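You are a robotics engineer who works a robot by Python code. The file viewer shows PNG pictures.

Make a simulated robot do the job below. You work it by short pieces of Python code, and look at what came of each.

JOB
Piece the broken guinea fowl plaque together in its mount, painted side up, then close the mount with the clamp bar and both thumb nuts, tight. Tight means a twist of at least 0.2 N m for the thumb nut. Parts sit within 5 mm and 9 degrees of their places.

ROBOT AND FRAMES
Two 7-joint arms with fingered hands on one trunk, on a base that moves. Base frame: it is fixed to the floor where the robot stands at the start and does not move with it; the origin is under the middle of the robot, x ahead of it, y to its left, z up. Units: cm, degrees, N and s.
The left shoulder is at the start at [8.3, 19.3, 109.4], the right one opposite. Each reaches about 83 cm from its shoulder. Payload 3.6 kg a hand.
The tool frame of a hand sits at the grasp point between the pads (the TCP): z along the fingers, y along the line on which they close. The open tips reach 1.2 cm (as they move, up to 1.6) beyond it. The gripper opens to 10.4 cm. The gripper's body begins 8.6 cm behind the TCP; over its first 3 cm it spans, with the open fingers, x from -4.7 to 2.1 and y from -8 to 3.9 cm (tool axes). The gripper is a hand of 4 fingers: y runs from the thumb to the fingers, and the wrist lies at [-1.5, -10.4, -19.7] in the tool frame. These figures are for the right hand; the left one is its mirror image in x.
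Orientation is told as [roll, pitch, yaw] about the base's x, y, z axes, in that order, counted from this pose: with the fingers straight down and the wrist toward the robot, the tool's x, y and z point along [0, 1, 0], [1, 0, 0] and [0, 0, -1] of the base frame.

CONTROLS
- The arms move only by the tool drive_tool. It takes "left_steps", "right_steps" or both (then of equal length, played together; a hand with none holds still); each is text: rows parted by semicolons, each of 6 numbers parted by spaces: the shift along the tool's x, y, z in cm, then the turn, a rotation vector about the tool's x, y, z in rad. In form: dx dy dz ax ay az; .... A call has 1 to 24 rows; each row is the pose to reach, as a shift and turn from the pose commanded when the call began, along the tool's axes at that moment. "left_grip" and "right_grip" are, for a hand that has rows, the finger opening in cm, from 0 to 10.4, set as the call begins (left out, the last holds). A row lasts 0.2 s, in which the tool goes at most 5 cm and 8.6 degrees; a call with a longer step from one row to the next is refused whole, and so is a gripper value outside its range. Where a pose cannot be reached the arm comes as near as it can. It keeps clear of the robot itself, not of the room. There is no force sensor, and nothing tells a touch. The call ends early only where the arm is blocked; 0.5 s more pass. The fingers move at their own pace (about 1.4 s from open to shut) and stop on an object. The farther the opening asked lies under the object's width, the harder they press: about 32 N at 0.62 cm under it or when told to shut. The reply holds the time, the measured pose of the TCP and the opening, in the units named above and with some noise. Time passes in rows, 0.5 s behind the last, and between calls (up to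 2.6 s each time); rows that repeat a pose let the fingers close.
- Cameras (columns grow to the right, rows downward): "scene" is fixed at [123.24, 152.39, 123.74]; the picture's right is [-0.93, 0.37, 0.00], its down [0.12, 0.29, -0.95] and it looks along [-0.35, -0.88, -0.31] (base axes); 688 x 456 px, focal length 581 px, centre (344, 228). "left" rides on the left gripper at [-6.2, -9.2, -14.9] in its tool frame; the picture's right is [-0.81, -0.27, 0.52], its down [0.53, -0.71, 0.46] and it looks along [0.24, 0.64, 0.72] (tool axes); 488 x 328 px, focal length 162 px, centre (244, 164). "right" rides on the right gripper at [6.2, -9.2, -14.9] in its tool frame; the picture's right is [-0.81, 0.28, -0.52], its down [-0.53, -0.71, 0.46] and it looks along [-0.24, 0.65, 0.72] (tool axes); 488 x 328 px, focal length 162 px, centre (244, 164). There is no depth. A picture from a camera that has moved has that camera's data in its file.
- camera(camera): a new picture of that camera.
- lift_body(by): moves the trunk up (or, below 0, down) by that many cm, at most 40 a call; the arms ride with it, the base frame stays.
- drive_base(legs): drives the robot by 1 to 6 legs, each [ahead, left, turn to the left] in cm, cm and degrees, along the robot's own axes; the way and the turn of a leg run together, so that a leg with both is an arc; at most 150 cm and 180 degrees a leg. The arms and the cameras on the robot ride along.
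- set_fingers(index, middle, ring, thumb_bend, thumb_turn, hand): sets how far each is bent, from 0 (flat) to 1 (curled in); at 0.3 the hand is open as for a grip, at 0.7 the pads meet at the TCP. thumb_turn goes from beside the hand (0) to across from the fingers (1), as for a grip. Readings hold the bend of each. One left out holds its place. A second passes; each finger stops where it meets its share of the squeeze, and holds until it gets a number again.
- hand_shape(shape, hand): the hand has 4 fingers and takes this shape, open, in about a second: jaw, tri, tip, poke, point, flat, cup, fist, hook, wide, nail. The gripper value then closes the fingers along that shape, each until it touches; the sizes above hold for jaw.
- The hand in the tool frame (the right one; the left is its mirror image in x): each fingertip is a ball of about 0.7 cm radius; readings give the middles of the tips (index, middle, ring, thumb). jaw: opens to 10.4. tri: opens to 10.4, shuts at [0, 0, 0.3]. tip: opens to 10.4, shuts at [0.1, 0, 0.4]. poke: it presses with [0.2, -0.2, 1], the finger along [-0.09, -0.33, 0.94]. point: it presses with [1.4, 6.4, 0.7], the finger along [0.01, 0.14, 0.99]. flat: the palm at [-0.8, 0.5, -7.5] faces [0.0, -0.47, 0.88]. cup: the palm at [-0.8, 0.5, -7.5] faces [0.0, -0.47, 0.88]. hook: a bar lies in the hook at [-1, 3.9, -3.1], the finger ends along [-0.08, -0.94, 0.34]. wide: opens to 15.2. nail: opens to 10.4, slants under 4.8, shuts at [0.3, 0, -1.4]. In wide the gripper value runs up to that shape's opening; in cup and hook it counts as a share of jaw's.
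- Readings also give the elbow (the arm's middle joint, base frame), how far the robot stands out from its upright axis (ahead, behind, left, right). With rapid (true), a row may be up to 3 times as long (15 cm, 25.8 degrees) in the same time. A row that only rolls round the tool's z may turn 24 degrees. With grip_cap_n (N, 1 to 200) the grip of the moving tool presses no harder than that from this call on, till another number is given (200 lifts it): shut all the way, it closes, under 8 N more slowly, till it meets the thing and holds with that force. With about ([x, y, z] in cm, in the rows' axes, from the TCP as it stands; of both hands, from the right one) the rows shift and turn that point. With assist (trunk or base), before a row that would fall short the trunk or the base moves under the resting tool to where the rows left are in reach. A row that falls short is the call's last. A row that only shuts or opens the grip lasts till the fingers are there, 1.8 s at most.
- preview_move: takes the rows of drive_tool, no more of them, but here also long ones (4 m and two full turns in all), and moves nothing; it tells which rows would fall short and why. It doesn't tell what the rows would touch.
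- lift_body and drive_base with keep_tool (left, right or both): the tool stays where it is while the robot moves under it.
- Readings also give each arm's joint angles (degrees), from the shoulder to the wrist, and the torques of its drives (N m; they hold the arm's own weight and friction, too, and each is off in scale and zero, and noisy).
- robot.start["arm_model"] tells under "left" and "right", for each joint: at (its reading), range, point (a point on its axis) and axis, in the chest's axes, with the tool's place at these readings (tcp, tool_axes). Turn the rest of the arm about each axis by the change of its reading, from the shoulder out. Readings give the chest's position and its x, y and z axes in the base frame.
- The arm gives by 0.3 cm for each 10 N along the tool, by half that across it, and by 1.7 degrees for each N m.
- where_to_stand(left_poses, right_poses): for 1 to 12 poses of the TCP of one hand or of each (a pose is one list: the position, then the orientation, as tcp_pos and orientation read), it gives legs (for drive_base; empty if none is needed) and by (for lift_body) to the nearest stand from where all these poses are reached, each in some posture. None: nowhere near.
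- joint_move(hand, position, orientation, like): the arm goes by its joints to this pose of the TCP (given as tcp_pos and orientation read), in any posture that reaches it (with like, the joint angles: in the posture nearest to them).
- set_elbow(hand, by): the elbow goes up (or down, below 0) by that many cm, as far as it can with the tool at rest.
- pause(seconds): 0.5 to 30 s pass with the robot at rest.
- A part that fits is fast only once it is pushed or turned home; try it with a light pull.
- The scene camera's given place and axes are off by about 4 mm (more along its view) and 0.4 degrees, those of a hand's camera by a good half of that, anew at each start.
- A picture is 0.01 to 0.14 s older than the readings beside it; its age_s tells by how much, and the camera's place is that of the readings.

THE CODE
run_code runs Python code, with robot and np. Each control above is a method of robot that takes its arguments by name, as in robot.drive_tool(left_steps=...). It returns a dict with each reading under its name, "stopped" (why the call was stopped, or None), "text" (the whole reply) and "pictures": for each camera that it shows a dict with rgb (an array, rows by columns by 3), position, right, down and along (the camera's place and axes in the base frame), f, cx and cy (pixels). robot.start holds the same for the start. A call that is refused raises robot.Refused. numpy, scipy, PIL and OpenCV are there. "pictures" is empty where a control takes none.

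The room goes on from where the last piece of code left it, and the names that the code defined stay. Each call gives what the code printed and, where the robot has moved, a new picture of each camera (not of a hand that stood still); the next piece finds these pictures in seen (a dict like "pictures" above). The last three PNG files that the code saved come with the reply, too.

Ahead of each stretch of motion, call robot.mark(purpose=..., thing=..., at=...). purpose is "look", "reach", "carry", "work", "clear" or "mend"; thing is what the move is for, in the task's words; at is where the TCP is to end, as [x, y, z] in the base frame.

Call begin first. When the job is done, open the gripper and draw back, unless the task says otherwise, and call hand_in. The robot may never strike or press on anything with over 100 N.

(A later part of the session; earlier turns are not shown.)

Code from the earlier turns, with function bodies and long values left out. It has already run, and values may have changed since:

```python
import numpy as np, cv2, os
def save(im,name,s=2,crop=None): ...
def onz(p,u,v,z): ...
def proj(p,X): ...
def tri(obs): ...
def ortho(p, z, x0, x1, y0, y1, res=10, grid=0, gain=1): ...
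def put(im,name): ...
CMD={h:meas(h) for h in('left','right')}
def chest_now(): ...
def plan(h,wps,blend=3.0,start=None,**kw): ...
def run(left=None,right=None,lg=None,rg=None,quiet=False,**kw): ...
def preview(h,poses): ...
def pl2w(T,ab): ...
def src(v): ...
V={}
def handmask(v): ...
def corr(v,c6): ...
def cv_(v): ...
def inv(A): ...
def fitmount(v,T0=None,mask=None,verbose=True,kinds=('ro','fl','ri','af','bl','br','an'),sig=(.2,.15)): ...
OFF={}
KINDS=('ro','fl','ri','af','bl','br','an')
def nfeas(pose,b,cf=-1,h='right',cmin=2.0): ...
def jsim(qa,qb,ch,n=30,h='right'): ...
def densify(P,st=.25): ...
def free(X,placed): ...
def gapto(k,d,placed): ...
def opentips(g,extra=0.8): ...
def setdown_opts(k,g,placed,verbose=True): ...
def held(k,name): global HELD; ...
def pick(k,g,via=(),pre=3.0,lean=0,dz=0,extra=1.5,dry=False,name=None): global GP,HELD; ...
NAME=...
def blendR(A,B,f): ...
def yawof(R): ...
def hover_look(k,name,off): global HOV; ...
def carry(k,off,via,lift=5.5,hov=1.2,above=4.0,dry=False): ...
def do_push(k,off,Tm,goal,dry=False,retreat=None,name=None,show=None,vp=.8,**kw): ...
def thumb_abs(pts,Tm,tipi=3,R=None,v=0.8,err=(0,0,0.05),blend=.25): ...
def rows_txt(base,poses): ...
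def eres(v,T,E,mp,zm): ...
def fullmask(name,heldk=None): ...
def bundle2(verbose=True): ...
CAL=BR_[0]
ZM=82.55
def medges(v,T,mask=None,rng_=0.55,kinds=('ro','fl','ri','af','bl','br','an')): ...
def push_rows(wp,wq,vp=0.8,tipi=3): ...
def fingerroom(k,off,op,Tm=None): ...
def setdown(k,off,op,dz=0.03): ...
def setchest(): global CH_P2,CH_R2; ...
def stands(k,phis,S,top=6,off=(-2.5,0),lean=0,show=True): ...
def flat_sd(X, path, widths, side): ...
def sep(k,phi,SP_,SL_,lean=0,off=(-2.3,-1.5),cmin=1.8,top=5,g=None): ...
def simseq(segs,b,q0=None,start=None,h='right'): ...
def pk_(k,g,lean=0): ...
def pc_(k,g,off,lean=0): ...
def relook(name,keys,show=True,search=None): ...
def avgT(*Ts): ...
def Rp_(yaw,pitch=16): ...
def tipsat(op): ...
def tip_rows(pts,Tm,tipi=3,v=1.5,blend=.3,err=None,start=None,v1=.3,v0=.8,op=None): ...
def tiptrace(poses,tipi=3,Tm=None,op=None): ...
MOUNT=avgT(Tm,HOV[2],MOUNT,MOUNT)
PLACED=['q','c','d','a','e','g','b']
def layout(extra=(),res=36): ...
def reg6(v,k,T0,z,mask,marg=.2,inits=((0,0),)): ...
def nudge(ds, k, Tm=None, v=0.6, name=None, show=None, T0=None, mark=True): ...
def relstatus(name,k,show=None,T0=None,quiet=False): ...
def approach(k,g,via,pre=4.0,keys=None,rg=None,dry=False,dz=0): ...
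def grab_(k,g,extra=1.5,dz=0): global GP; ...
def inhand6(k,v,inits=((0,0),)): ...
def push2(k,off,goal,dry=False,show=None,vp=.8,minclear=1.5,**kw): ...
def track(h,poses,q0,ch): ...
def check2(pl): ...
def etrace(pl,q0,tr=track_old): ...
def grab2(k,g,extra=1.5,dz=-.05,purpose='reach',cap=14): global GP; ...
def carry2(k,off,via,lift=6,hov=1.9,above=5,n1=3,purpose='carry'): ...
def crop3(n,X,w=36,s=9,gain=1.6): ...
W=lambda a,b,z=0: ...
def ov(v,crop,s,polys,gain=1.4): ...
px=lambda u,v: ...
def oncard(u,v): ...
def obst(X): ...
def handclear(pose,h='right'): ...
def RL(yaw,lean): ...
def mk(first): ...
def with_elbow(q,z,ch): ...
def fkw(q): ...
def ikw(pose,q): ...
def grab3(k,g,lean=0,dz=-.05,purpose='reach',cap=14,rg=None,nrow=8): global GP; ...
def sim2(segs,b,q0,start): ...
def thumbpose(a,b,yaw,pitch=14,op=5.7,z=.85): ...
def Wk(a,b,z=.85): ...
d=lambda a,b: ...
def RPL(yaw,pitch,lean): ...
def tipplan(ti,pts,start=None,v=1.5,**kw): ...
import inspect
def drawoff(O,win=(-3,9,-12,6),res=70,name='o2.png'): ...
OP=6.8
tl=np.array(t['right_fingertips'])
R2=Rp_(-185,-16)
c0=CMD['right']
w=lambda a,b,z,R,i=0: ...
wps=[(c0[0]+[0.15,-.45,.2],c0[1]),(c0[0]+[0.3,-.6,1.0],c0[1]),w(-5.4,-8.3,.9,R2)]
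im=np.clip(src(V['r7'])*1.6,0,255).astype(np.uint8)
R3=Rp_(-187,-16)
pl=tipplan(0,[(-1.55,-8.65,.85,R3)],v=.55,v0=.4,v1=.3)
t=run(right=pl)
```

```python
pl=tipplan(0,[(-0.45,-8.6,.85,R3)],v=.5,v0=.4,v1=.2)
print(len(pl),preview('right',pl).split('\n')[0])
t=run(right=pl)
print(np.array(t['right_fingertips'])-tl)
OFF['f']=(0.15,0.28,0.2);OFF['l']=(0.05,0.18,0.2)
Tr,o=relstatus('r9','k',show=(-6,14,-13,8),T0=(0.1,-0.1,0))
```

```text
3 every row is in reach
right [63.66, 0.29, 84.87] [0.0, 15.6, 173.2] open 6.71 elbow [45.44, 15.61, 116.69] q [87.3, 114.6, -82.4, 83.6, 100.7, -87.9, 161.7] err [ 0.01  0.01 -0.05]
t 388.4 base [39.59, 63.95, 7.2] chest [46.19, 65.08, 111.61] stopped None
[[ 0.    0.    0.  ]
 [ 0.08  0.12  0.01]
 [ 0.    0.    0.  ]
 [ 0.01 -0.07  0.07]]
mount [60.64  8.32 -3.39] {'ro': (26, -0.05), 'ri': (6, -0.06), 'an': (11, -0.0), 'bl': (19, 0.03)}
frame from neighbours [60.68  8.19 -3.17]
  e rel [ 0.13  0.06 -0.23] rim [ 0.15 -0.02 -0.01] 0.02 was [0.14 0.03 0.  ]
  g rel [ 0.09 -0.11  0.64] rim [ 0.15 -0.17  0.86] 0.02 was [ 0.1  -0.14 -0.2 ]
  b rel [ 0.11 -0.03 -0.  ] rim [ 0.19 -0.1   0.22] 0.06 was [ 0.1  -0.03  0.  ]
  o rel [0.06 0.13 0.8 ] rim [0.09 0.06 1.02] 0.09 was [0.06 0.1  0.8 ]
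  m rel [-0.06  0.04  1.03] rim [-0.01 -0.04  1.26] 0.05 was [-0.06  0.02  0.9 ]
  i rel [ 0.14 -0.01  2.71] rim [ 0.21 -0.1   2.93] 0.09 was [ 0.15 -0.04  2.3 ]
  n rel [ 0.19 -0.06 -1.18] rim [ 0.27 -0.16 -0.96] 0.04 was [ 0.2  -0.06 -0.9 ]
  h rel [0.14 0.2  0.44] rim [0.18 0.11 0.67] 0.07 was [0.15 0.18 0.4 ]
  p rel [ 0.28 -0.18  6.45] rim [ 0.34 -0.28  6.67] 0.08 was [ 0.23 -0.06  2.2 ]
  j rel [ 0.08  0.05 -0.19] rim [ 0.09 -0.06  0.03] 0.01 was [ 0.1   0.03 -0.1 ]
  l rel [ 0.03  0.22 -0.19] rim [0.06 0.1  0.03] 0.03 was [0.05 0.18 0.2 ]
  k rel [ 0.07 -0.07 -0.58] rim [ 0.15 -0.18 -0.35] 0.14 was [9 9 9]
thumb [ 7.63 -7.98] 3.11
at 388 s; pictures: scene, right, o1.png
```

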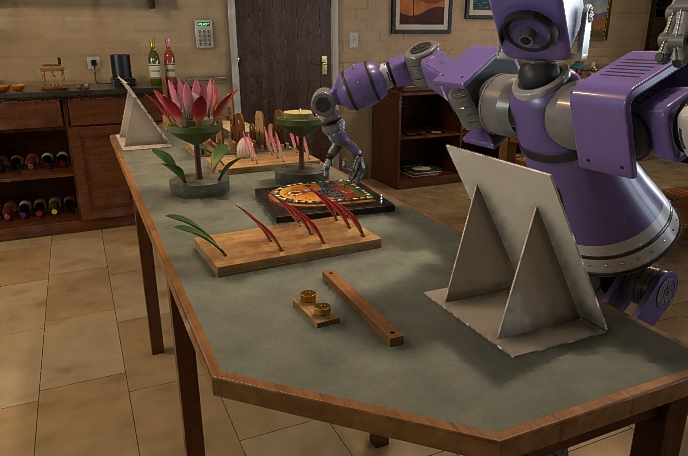

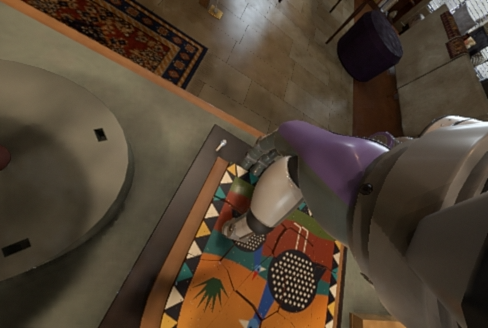

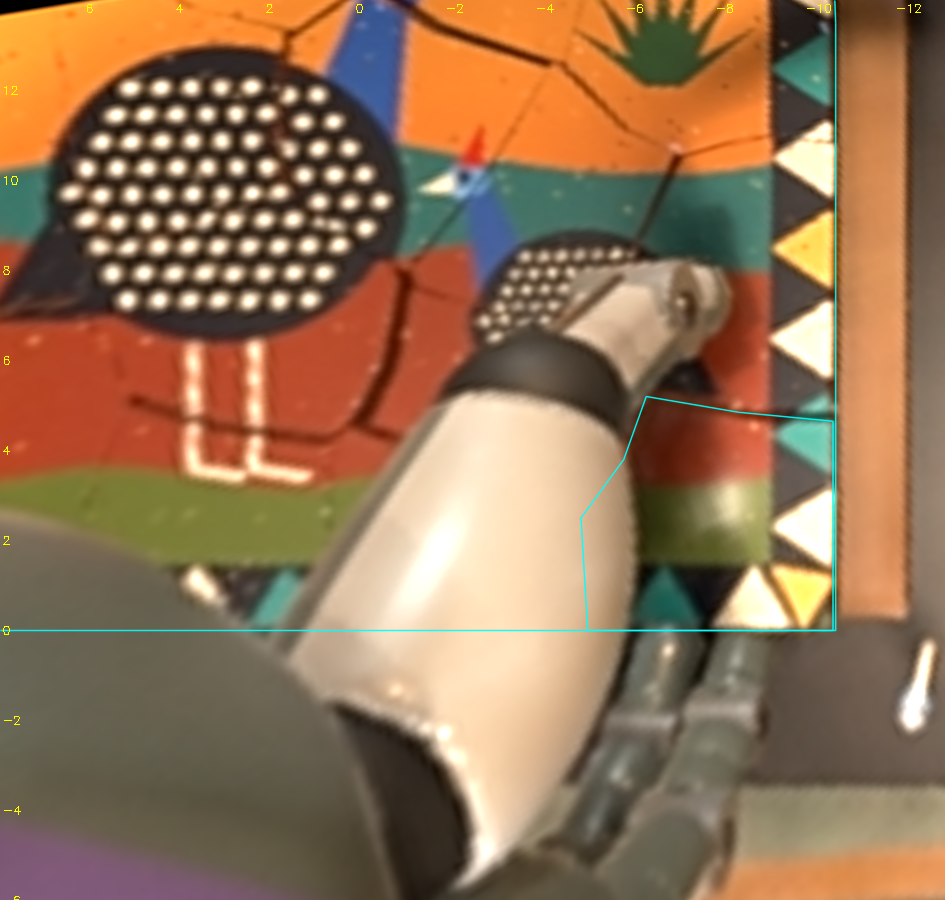

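```python
PLACED.append('k');OFF['k']=(0.08,-0.08,-0.4)
print(list(V.keys()))
SL=np.r_[pl2w(MOUNT,np.array([-1.3,12.4])),ZM+1.3];SR=np.r_[pl2w(MOUNT,np.array([-1.3,-12.4])),ZM+1.3]
def best_views(X,n=12,minel=0):
    out=[]
    for k,v in V.items():
        if k.startswith('s_') or 'f' not in v or v['f']>300 or 'tool' not in v: continue
        try: vc=cv_(v)
        except Exception as e: continue
        d=np.array(X)-vc['position'];z=d@vc['along']
        if z<3: continue
        u=proj(vc,np.array(X))
        if not(12<u[0]<476 and 12<u[1]<316): continue
        try: hm=handmask(v)
        except Exception: continue
        out.append((z,k,u.round(),np.degrees(np.arctan2(-d[2],np.hypot(*d[:2]))).round(),hm[int(u[1]),int(u[0])]))
    out.sort(key=lambda x:x[0]);return out[:n]
for X in (SL,SR):
    for r in best_views(X,25): print(r)
    print()
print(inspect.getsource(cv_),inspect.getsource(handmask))
```

```text
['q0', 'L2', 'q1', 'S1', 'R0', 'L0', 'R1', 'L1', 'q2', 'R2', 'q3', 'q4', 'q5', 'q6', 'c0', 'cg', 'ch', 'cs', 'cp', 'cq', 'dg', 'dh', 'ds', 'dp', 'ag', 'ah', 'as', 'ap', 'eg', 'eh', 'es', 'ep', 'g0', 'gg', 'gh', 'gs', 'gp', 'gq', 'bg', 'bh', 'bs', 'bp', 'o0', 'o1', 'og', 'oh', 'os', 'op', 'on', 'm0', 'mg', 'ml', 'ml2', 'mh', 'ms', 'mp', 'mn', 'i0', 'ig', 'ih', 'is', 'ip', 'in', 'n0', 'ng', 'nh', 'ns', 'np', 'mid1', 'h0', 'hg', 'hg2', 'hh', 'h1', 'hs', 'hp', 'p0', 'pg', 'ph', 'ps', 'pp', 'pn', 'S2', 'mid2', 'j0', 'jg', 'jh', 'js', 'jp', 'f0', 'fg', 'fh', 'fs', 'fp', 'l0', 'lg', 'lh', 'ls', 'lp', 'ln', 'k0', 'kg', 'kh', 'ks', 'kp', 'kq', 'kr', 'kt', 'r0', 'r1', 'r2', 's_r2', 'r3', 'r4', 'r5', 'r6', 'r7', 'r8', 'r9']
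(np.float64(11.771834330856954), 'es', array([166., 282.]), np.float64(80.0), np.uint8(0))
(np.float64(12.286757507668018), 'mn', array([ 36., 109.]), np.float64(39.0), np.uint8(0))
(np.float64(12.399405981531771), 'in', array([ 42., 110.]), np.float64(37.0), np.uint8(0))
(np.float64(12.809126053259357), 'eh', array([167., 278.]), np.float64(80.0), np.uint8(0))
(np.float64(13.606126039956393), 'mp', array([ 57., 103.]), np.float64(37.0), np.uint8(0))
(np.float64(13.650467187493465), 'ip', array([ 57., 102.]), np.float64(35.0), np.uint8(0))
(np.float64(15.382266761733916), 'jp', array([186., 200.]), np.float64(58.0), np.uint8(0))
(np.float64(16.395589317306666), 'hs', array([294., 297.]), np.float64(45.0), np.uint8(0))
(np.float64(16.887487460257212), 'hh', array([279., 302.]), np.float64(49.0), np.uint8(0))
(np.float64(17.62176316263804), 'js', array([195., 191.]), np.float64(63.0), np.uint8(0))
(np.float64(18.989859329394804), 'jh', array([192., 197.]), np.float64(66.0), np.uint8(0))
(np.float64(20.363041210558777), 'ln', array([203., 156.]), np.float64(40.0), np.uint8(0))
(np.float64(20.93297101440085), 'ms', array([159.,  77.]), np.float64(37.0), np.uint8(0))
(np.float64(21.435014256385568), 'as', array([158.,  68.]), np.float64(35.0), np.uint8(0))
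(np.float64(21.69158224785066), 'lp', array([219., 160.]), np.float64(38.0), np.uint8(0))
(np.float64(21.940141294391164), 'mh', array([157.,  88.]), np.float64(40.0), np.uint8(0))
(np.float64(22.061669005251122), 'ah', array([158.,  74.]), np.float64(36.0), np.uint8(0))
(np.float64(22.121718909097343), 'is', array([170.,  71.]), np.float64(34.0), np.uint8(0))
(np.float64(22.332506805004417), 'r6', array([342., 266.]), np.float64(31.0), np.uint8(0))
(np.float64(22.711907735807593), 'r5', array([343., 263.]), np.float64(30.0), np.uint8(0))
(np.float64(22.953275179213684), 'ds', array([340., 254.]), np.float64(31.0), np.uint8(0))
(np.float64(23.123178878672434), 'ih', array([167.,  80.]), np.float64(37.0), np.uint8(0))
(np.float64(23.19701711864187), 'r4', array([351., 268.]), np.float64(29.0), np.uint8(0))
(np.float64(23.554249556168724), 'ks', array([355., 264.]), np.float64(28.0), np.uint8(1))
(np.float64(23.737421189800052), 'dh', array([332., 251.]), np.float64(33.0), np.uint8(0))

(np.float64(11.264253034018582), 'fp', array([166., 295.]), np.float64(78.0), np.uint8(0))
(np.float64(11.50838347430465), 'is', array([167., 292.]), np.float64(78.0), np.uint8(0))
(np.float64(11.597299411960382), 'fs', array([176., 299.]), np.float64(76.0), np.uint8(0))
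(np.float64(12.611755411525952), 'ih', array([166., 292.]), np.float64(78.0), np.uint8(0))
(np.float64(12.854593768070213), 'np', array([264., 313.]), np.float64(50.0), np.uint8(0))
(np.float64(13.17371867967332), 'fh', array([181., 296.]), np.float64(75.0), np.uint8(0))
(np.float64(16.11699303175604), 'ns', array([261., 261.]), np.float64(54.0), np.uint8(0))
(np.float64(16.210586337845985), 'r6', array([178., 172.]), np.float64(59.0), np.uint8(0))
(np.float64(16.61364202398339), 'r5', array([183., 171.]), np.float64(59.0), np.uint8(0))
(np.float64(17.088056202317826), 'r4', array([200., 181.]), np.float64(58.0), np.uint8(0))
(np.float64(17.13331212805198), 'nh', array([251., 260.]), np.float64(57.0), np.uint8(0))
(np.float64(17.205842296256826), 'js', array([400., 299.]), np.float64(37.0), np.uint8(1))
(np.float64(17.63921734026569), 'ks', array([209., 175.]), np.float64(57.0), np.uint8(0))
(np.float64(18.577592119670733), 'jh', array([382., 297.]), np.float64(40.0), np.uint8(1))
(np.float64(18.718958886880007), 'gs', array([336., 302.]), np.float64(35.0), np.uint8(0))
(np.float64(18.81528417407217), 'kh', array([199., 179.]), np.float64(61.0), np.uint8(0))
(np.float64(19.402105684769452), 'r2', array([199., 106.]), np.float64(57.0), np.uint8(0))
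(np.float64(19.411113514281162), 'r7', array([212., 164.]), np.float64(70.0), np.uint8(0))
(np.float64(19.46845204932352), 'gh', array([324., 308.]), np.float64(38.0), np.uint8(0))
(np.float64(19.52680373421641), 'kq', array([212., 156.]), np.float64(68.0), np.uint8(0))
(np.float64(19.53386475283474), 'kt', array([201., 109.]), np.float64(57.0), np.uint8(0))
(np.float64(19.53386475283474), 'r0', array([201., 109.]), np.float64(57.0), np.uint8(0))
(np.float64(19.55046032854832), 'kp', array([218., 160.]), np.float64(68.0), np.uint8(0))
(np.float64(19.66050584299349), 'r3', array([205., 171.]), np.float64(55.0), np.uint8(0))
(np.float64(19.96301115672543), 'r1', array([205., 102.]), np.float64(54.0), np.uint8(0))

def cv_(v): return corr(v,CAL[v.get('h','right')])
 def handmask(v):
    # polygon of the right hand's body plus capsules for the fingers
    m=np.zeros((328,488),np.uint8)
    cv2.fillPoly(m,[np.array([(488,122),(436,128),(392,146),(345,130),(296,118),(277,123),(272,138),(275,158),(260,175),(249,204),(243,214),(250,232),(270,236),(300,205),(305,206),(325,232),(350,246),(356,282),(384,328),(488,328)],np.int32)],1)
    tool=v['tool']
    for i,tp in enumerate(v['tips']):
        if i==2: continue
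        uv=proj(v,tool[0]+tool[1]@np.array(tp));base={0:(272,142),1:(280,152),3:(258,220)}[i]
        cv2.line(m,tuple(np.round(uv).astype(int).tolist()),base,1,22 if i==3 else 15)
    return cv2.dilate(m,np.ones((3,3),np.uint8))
at 388 s; pictures: none, as the robot has not moved
```

```python
def sheet(names,X,name,w=22,s=8,gain=1.3,cols=4):
    ims=[crop3(n,X,w,s,gain) for n in names]
    while len(ims)%cols: ims.append(ims[0]*0)
    put(np.vstack([np.hstack(ims[i:i+cols]) for i in range(0,len(ims),cols)]),name)
sheet(['es','mn','in','mp','jp','hs','js','ln','ms','lp','r6','ds'],SL,'o1.png')
sheet(['fp','is','np','ns','r6','r5','r4','nh','ks','r2','r7','r3'],SR,'o2.png')
```

```text
at 388 s; pictures: o1.png, o2.png
```

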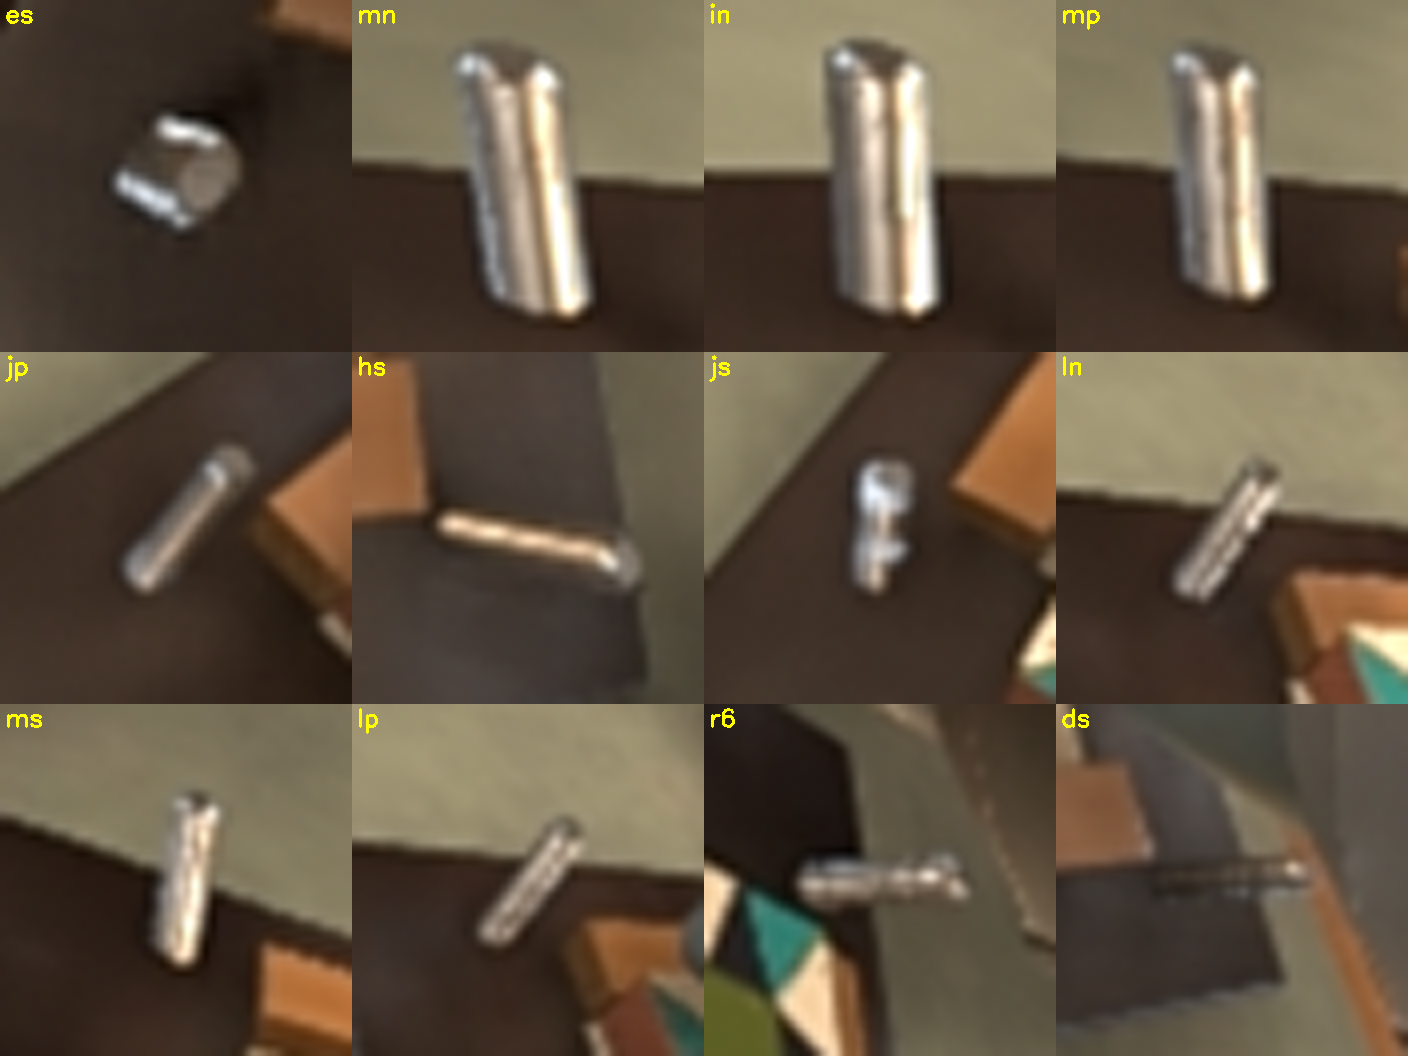

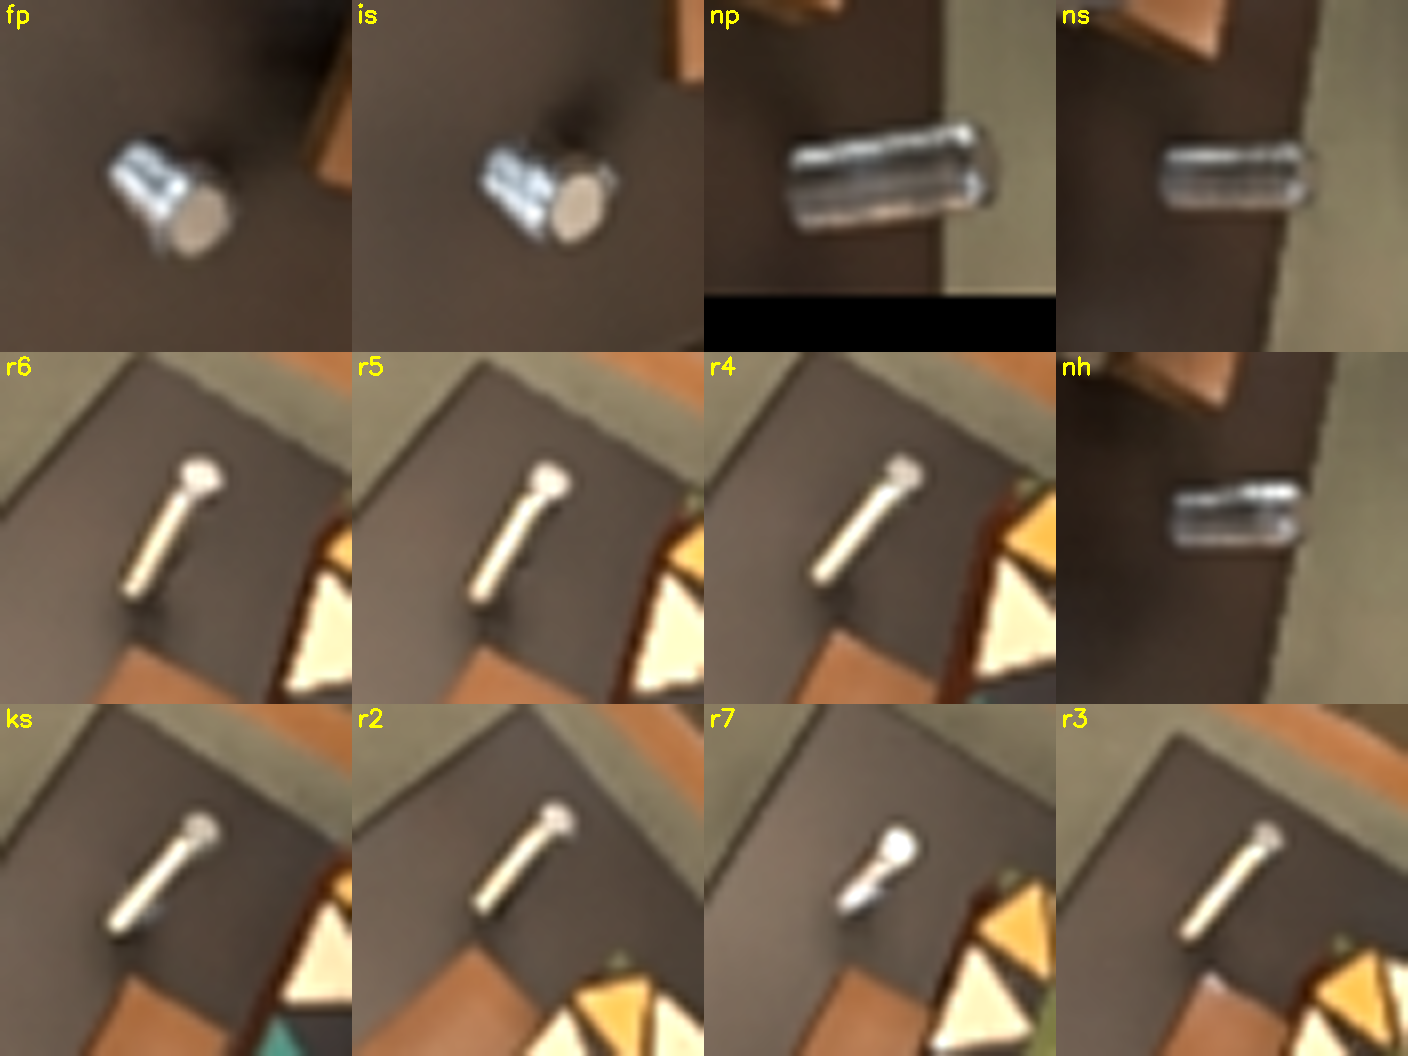

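```python
PK={'L':{'es':[(207,180),(150,160)],'mn':[(158,62),(189,297)],'in':[(174,60),(183,297)],'mp':[(158,62),(170,281)],'jp':[(231,113),(148,218)],'hs':[(268,210),(103,178)],'js':[(182,128),(172,216)],'ln':[(204,120),(137,233)],'ms':[(197,98),(177,246)],'lp':[(214,124),(145,227)]},
'R':{'fp':[(199,220),(140,174)],'is':[(227,206),(163,175)],'np':[(271,166),(108,190)],'ns':[(241,177),(124,178)],'r6':[(201,124),(138,233)],'r4':[(199,119),(124,218)],'r2':[(205,115),None],'r7':[(195,142),None],'r3':[(211,132),None]}}
from scipy.optimize import least_squares
TV={}
for s_,X0 in(('L',SL),('R',SR)):
    obs=[]
    for n,(tp,bs) in PK[s_].items():
        vc=cv_(V[n]);u=proj(vc,X0).round()-22
        if n not in TV: TV[n]=fitmount(vc,mask=handmask(V[n]),kinds=KINDS)[0]
        obs.append((n,vc,u+np.array(tp)/8,None if bs is None else u+np.array(bs)/8))
    for use in('own','avg'):
        def res(x):
            r=[]
            for n,vc,tp,bs in obs:
                T=TV[n] if use=='own' else MOUNT;xy=pl2w(T,x[:2]);d=(np.r_[xy,ZM+1]-vc['position'])@vc['along']/162
                r+=list((proj(vc,np.r_[xy,ZM+x[2]])-tp)*d)
                if bs is not None: r+=list((proj(vc,np.r_[xy,ZM])-bs)*d)
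            return np.array(r)
        s=least_squares(res,[-1.3,12.4 if s_=='L' else -12.4,2.6],loss='soft_l1',f_scale=.1);print(s_,use,s.x.round(2),np.std(s.fun).round(3))
```

```text
mount [60.56  8.32 -3.39] {'ro': (35, -0.01), 'af': (13, 0.01)}
mount [60.25  8.25 -2.95] {'ro': (96, -0.09), 'af': (11, 0.02), 'bl': (56, -0.06), 'br': (28, -0.1)}
mount [60.58  8.24 -3.18] {'ro': (97, -0.0), 'af': (5, 0.03), 'bl': (56, 0.06), 'br': (34, 0.06)}
mount [60.34  8.4  -3.22] {'ro': (101, -0.03), 'af': (12, 0.01), 'bl': (57, 0.01), 'br': (31, -0.02)}
mount [60.65  8.25 -3.12] {'ro': (27, 0.01), 'bl': (40, -0.01)}
mount [60.58  8.19 -2.68] {'ro': (118, 0.12), 'af': (13, 0.01), 'an': (18, 0.03)}
mount [60.48  8.26 -3.12] {'ro': (63, 0.0), 'bl': (59, -0.0)}
mount [60.71  8.32 -3.25] {'ro': (11, -0.0), 'bl': (19, 0.01)}
mount [60.82  8.36 -3.33] {'ro': (102, 0.03), 'af': (5, -0.01), 'bl': (49, 0.04), 'br': (38, 0.04)}
mount [60.64  8.21 -3.16] {'bl': (14, -0.0)}
L own [-1.18 12.5   2.63] 0.169
L avg [-1.28 12.4   2.66] 0.091
mount [60.45  8.4  -3.2 ] {'ro': (32, 0.0), 'bl': (16, 0.03)}
mount [60.71  8.41 -3.25] {'ro': (97, 0.02), 'bl': (57, 0.06), 'br': (41, 0.02)}
mount [60.73  8.36 -2.74] {'ro': (71, 0.02), 'af': (13, 0.07), 'bl': (38, 0.07), 'br': (16, 0.11)}
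mount [60.6   8.4  -3.11] {'ro': (81, -0.01), 'af': (18, 0.03), 'bl': (45, 0.03), 'br': (11, 0.04)}
mount [60.64  8.44 -3.45] {'ro': (35, 0.01), 'an': (30, -0.01), 'bl': (15, 0.04)}
mount [60.62  8.39 -3.29] {'ro': (11, -0.09), 'an': (31, 0.01), 'bl': (16, 0.07)}
mount [60.46  8.2  -3.18] {'ro': (85, -0.02), 'an': (22, 0.01), 'bl': (35, 0.01)}
mount [60.44  8.32 -3.23] {'ro': (24, -0.04), 'an': (9, 0.01), 'bl': (20, 0.03)}
mount [60.64  8.42 -3.33] {'ro': (17, -0.04), 'an': (25, -0.0), 'bl': (19, 0.06)}
R own [ -1.22 -12.53   2.65] 0.105
R avg [ -1.26 -12.51   2.7 ] 0.081
at 388 s; pictures: none, as the robot has not moved
```

```python
HB1=np.array([87.9,57.7,81.85]);HB2=np.array([87.5,82.7,81.85]);NU=np.array([94.3,69.8,82.5])
L=[]
for X in (HB1,HB2,NU):
    b=best_views(X,14);L.append([r[1] for r in b if not r[4]]);print([(r[1],round(r[0],1),r[3],int(r[4])) for r in b])
sheet(L[0][:8],HB1,'o1.png',w=22,s=8);sheet(L[1][:8],HB2,'o2.png',w=22,s=8);sheet(L[2][:6],NU,'o3.png',w=48,s=5,cols=3)
```

```text
[('fg', np.float64(19.7), np.float64(45.0), 1), ('f0', np.float64(22.8), np.float64(52.0), 1), ('eg', np.float64(27.2), np.float64(31.0), 1), ('dg', np.float64(30.1), np.float64(22.0), 1), ('mid2', np.float64(30.1), np.float64(78.0), 0), ('mid1', np.float64(31.1), np.float64(69.0), 0), ('ap', np.float64(35.1), np.float64(15.0), 0), ('js', np.float64(36.5), np.float64(19.0), 0), ('jh', np.float64(37.7), np.float64(21.0), 0), ('R2', np.float64(38.3), np.float64(46.0), 0), ('jp', np.float64(38.9), np.float64(17.0), 0), ('cg', np.float64(38.9), np.float64(20.0), 1), ('bg', np.float64(40.0), np.float64(19.0), 1), ('in', np.float64(40.1), np.float64(13.0), 0)]
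[('ig', np.float64(12.6), np.float64(68.0), 0), ('jg', np.float64(14.9), np.float64(54.0), 0), ('i0', np.float64(16.0), np.float64(73.0), 0), ('j0', np.float64(18.1), np.float64(61.0), 0), ('kg', np.float64(19.1), np.float64(44.0), 0), ('hg2', np.float64(19.2), np.float64(39.0), 0), ('hg', np.float64(19.4), np.float64(38.0), 0), ('h0', np.float64(22.5), np.float64(47.0), 0), ('k0', np.float64(22.8), np.float64(53.0), 0), ('h1', np.float64(22.8), np.float64(46.0), 0), ('eg', np.float64(33.4), np.float64(23.0), 0), ('mid2', np.float64(35.5), np.float64(52.0), 0), ('lg', np.float64(38.4), np.float64(19.0), 1), ('l0', np.float64(42.4), np.float64(24.0), 1)]
[('gg', np.float64(9.1), np.float64(78.0), 0), ('hg2', np.float64(11.8), np.float64(73.0), 0), ('hg', np.float64(11.8), np.float64(72.0), 0), ('g0', np.float64(13.8), np.float64(81.0), 0), ('h0', np.float64(15.1), np.float64(77.0), 0), ('h1', np.float64(15.2), np.float64(76.0), 0), ('eg', np.float64(33.9), np.float64(23.0), 1), ('mid2', np.float64(36.5), np.float64(61.0), 0), ('dg', np.float64(38.9), np.float64(17.0), 1), ('R2', np.float64(38.9), np.float64(37.0), 0), ('mid1', np.float64(39.5), np.float64(50.0), 0), ('lg', np.float64(45.9), np.float64(14.0), 1), ('cg', np.float64(47.0), np.float64(15.0), 0), ('bg', np.float64(48.9), np.float64(14.0), 1)]
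at 388 s; pictures: o1.png, o2.png, o3.png
```

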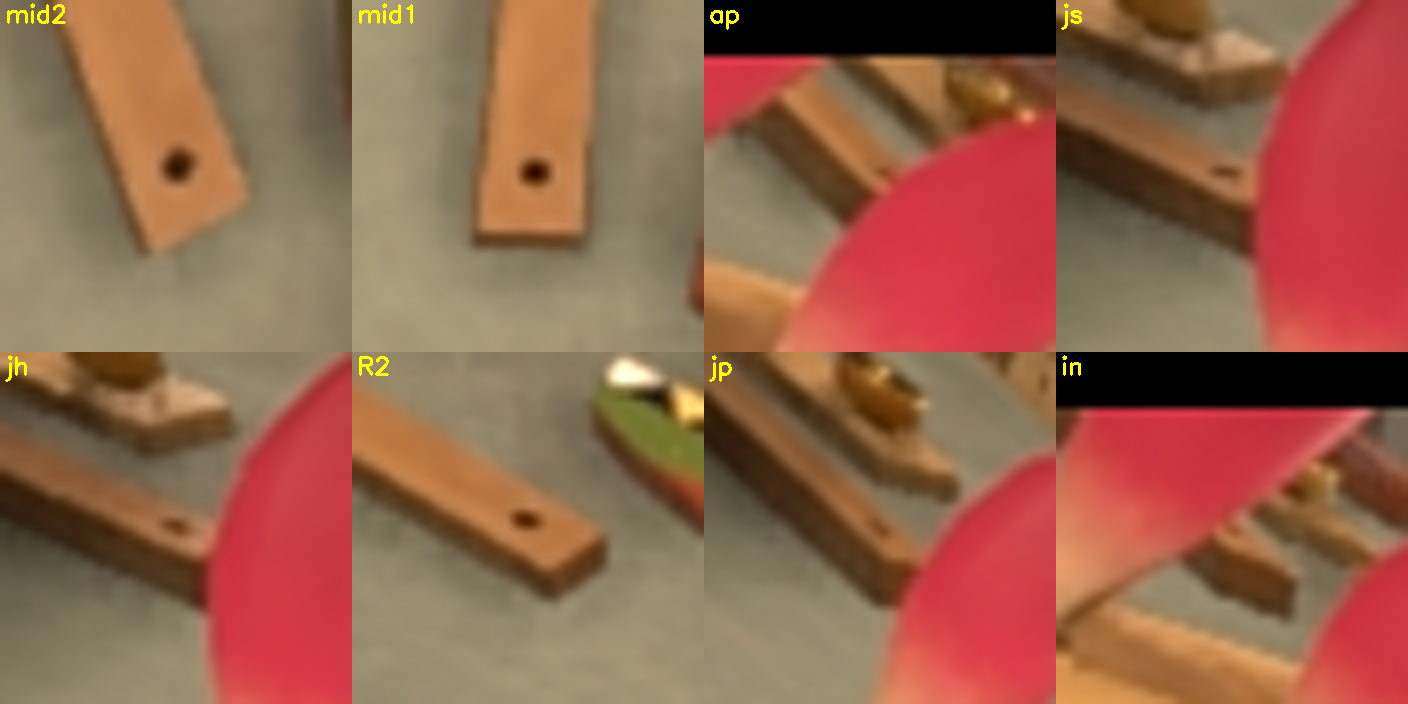

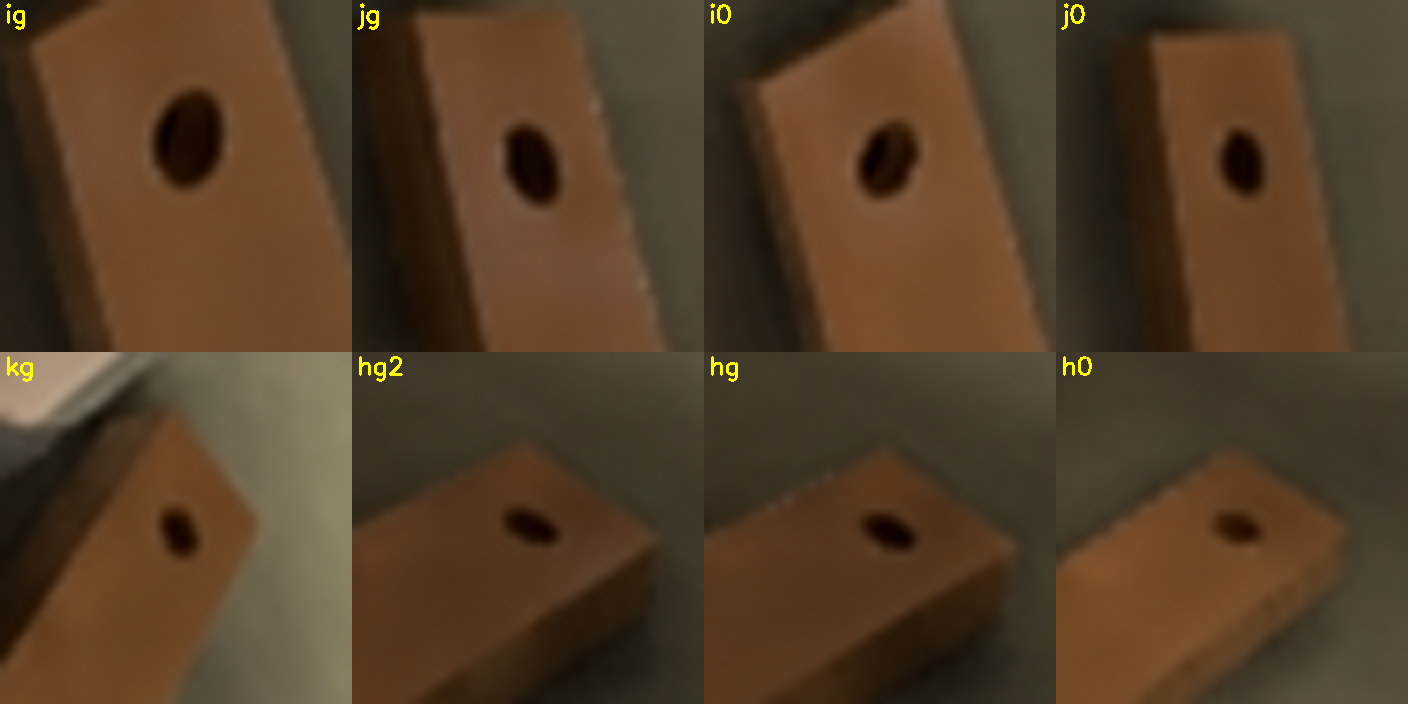

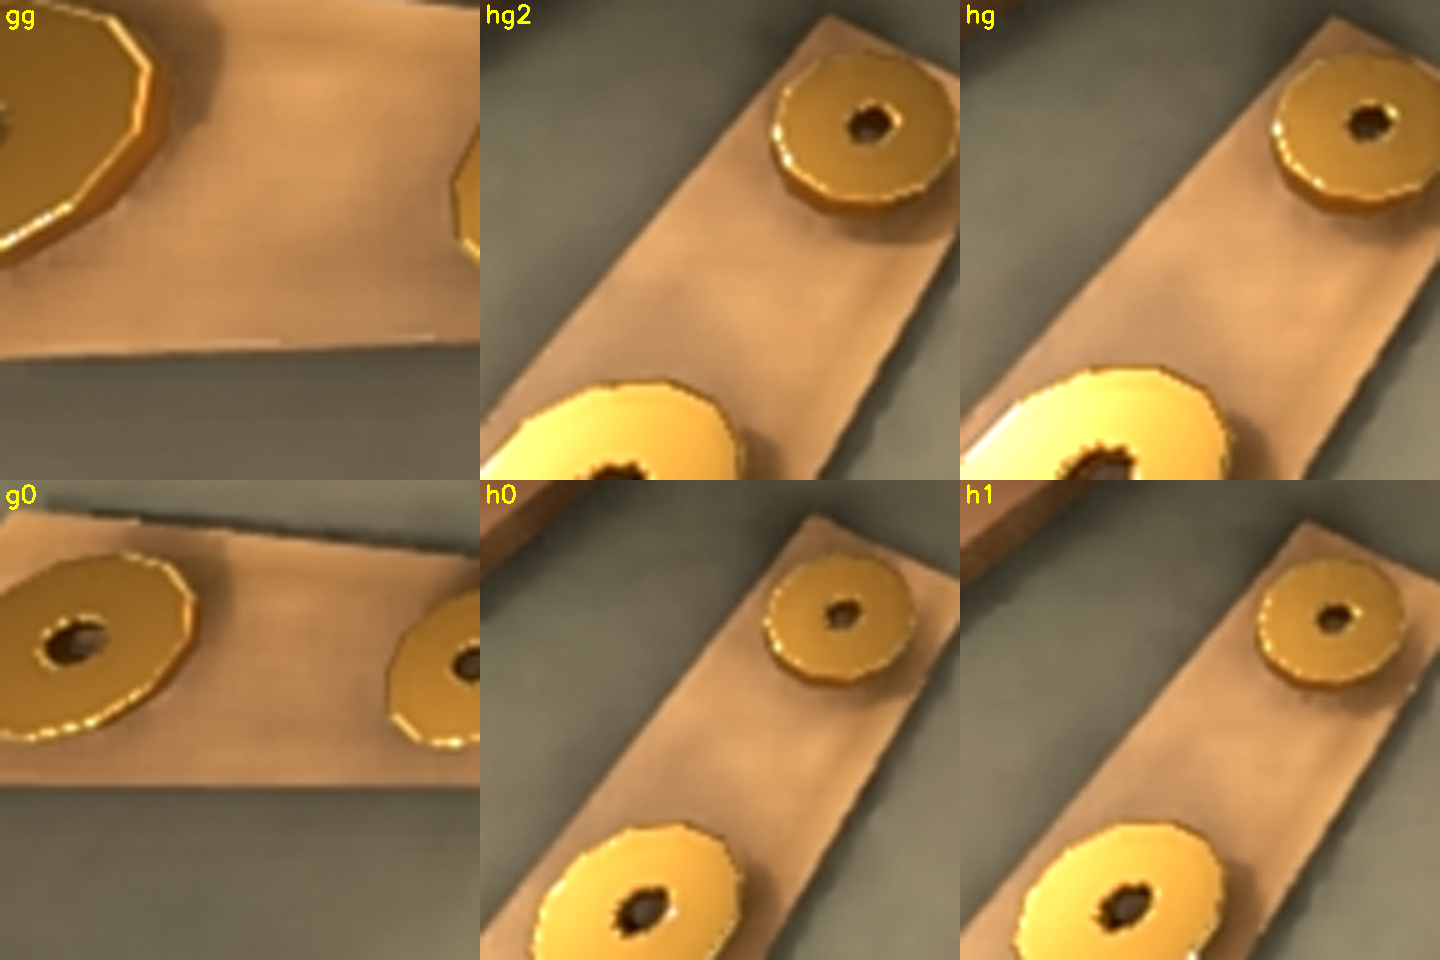

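```python
STUD={'L':np.array([-1.25,12.46]),'R':np.array([-1.25,-12.5])};HS=2.66
N1=np.array([94.5,67,82.6]);N2=np.array([94,72.7,82.6])
for X in (N1,N2):
    b=best_views(X,30);print([(r[1],round(float(r[0]),1),int(r[3]),int(r[4])) for r in b])
s=V['s_r2'];sc=corr(s,CAL['scene']);u=proj(sc,NU).round().astype(int)
im=np.clip(src(s)*1.4,0,255).astype(np.uint8);save(im,'o1.png',9,(u[0]-35,u[1]-45,u[0]+105,u[1]+50))
sheet(['js','jh','jp','ap','R2','mid2','mid1','cg'],N1,'o2.png',w=22,s=8)
```

```text
[('hg2', 10.0, 79, 0), ('hg', 10.0, 77, 0), ('gg', 10.2, 89, 0), ('fg', 11.8, 71, 0), ('h0', 13.3, 81, 0), ('h1', 13.3, 80, 0), ('g0', 14.9, 89, 0), ('f0', 15.0, 75, 0), ('eg', 33.3, 24, 1), ('mid2', 36.0, 63, 0), ('dg', 37.4, 17, 1), ('mid1', 38.2, 53, 0), ('R2', 39.7, 38, 0), ('cg', 45.9, 16, 0), ('lg', 46.7, 13, 1), ('bg', 47.0, 14, 1), ('ag', 49.1, 13, 1), ('l0', 50.7, 18, 1), ('mn', 51.4, 11, 0), ('mp', 52.7, 11, 0), ('c0', 56.0, 30, 1), ('ms', 59.7, 13, 0), ('mh', 60.8, 14, 0), ('is', 60.9, 12, 0), ('ih', 61.8, 13, 0), ('as', 61.9, 13, 0), ('ah', 62.5, 14, 0), ('ln', 65.9, 11, 0), ('ls', 66.6, 11, 0), ('fp', 67.0, 12, 0)]
[('g0', 12.5, 74, 0), ('hg2', 13.6, 64, 0), ('hg', 13.6, 64, 0), ('h0', 16.9, 70, 0), ('h1', 17.0, 69, 0), ('eg', 34.4, 23, 0), ('mid2', 36.9, 58, 0), ('R2', 38.0, 35, 0), ('dg', 40.2, 17, 1), ('mid1', 40.7, 48, 0), ('lg', 44.9, 14, 1), ('cg', 47.9, 15, 0), ('l0', 48.9, 19, 1), ('bg', 50.6, 13, 1), ('ag', 52.8, 12, 1), ('mp', 53.6, 10, 0), ('c0', 59.3, 28, 1), ('ms', 61.7, 12, 0), ('mh', 62.8, 13, 0), ('is', 62.8, 11, 0), ('ih', 63.7, 12, 0), ('as', 65.0, 12, 0), ('ah', 65.7, 13, 0), ('ln', 68.1, 11, 0), ('ls', 69.2, 11, 0), ('lp', 69.4, 11, 0), ('fp', 70.4, 11, 0), ('fs', 70.8, 11, 0), ('lh', 70.8, 12, 0), ('fh', 72.2, 12, 0)]
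at 388 s; pictures: o1.png, o2.png
```

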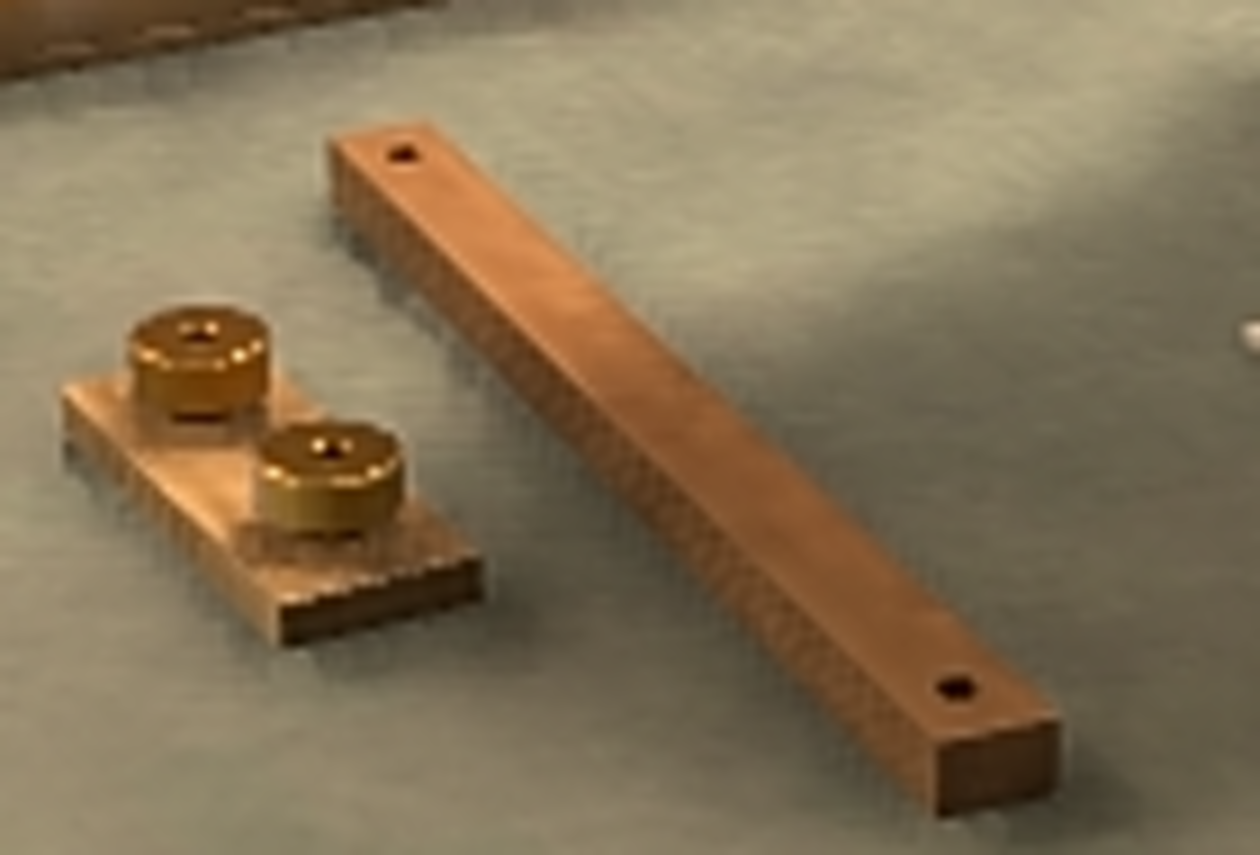

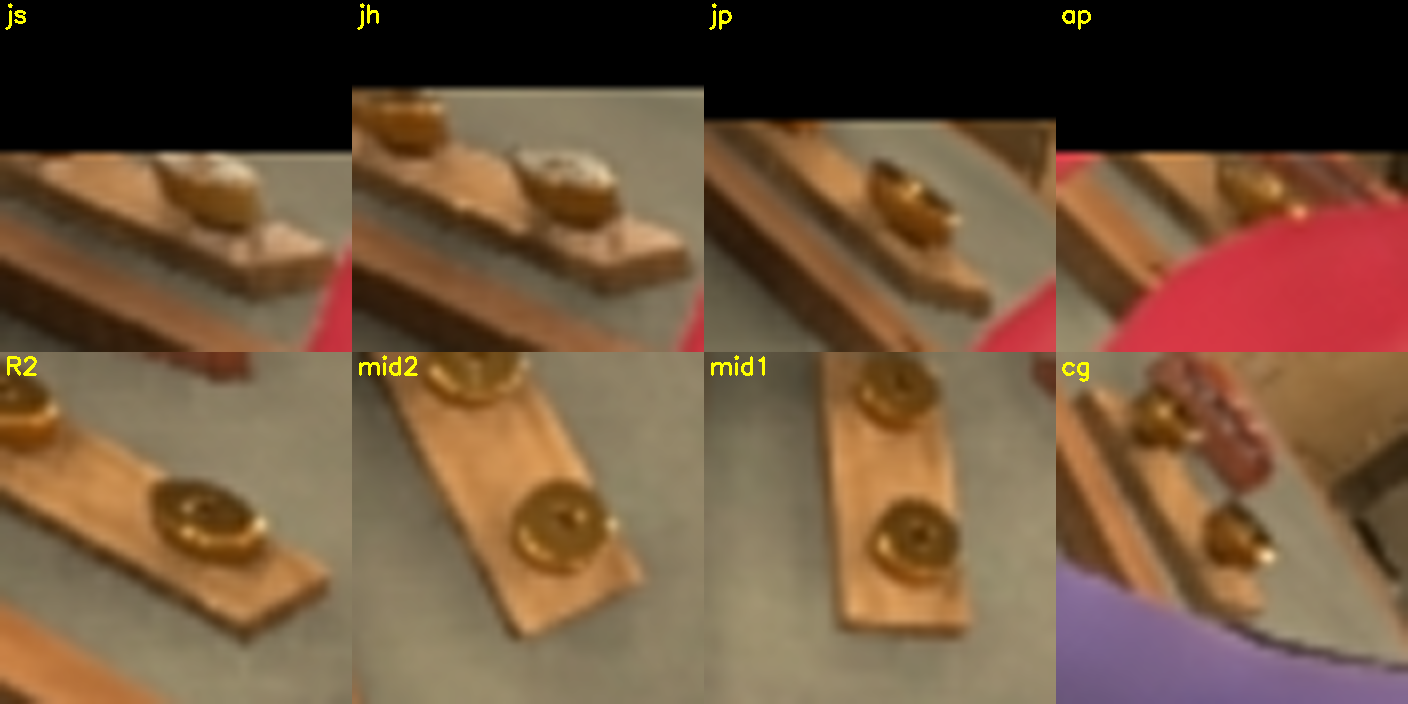

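```python
def cp(n,X,w,s,x,y):
    vc=cv_(V[n]);u=proj(vc,np.array(X)).round()-w;return (vc,u[0]+x/s,u[1]+y/s)
sp=lambda x,y:(sc,u[0]-35+x/9,u[1]-45+y/9)
n1=tri([cp('h0',NU,48,5,163,430),cp('h1',NU,48,5,166,426),cp('g0',NU,48,5,472,185),cp('mid2',N1,22,8,214,166),cp('mid1',N1,22,8,216,186),cp('R2',N1,22,8,205,156),sp(199,332)]);print(n1)
n2=tri([cp('h0',NU,48,5,363,134),cp('h1',NU,48,5,375,138),cp('hg2',NU,48,5,391,123),cp('g0',NU,48,5,75,162),sp(331,448)]);print(n2)
h1=tri([cp('mid2',HB1,22,8,178,165),cp('mid1',HB1,22,8,184,172),cp('js',HB1,22,8,171,172),cp('jh',HB1,22,8,176,173),cp('R2',HB1,22,8,174,167),cp('jp',HB1,22,8,175,173),sp(403,153)]);print(h1)
h2=tri([cp('ig',HB2,22,8,188,138),cp('jg',HB2,22,8,180,165),cp('i0',HB2,22,8,184,160),cp('j0',HB2,22,8,186,163),cp('kg',HB2,22,8,180,181),cp('hg2',HB2,22,8,179,174),cp('hg',HB2,22,8,184,180),cp('h0',HB2,22,8,181,176),sp(957,688)]);print(h2)
print(np.linalg.norm(h1[0]-h2[0]))
for a,b in(((935,748),(937,815)),((1060,718),(1061,790)),((281,607),(281,646)),((483,558),(483,598))):
    B=onz(*sp(*b),80.44);zz=[z for z in np.arange(80.5,83,.01) if proj(sc,np.r_[B[:2],z])[1]<sp(*a)[2]][0];print(B.round(2),round(zz-80.44,2))
zb=h2[0][2]
put(np.hstack([ortho(cv_(V[n]),zb,85.2,90,80,85,80,1,1.8) for n in('ig','i0','jg')]),'o1.png')
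zn=n1[0][2]
put(np.hstack([ortho(cv_(V[n]),zn,91.5,97.5,63.5,76,50,1,1.3) for n in('h0','g0')]),'o2.png')
```

```text
(array([95.49, 66.86, 82.93]), [array([0.4, 0.4]), array([-0.8,  0.8]), array([-1.2,  1.2]), array([0.4, 0.2]), array([-0. , -0.5]), array([0.1, 0. ]), array([-0.2,  0.3])])
(array([94.92, 72.36, 82.96]), [array([0.4, 0.3]), array([-0.8,  0.7]), array([ 1.1, -0.7]), array([-2.1,  1.9]), array([-0.5,  0. ])])
(array([88.04, 57.86, 81.9 ]), [array([ 0.6, -0.1]), array([-0.4,  0.1]), array([ 0.1, -0.1]), array([-0.7,  0.1]), array([0.3, 0.2]), array([-0. , -0.5]), array([-0.2,  0.3])])
(array([87.62, 82.81, 81.88]), [array([-0.5,  2.2]), array([0.4, 0.3]), array([-0.2, -0.2]), array([-0.7,  0.5]), array([ 0.5, -0.6]), array([1.2, 0.3]), array([ 0.1, -0. ]), array([0.3, 0.4]), array([-0. ,  0.1])])
24.95373023662381
[88.61 84.14 80.44] 1.24
[86.35 84.19 80.44] 1.34
[96.6  74.54 80.44] 0.76
[92.68 74.22 80.44] 0.79
at 388 s; pictures: o1.png, o2.png
```

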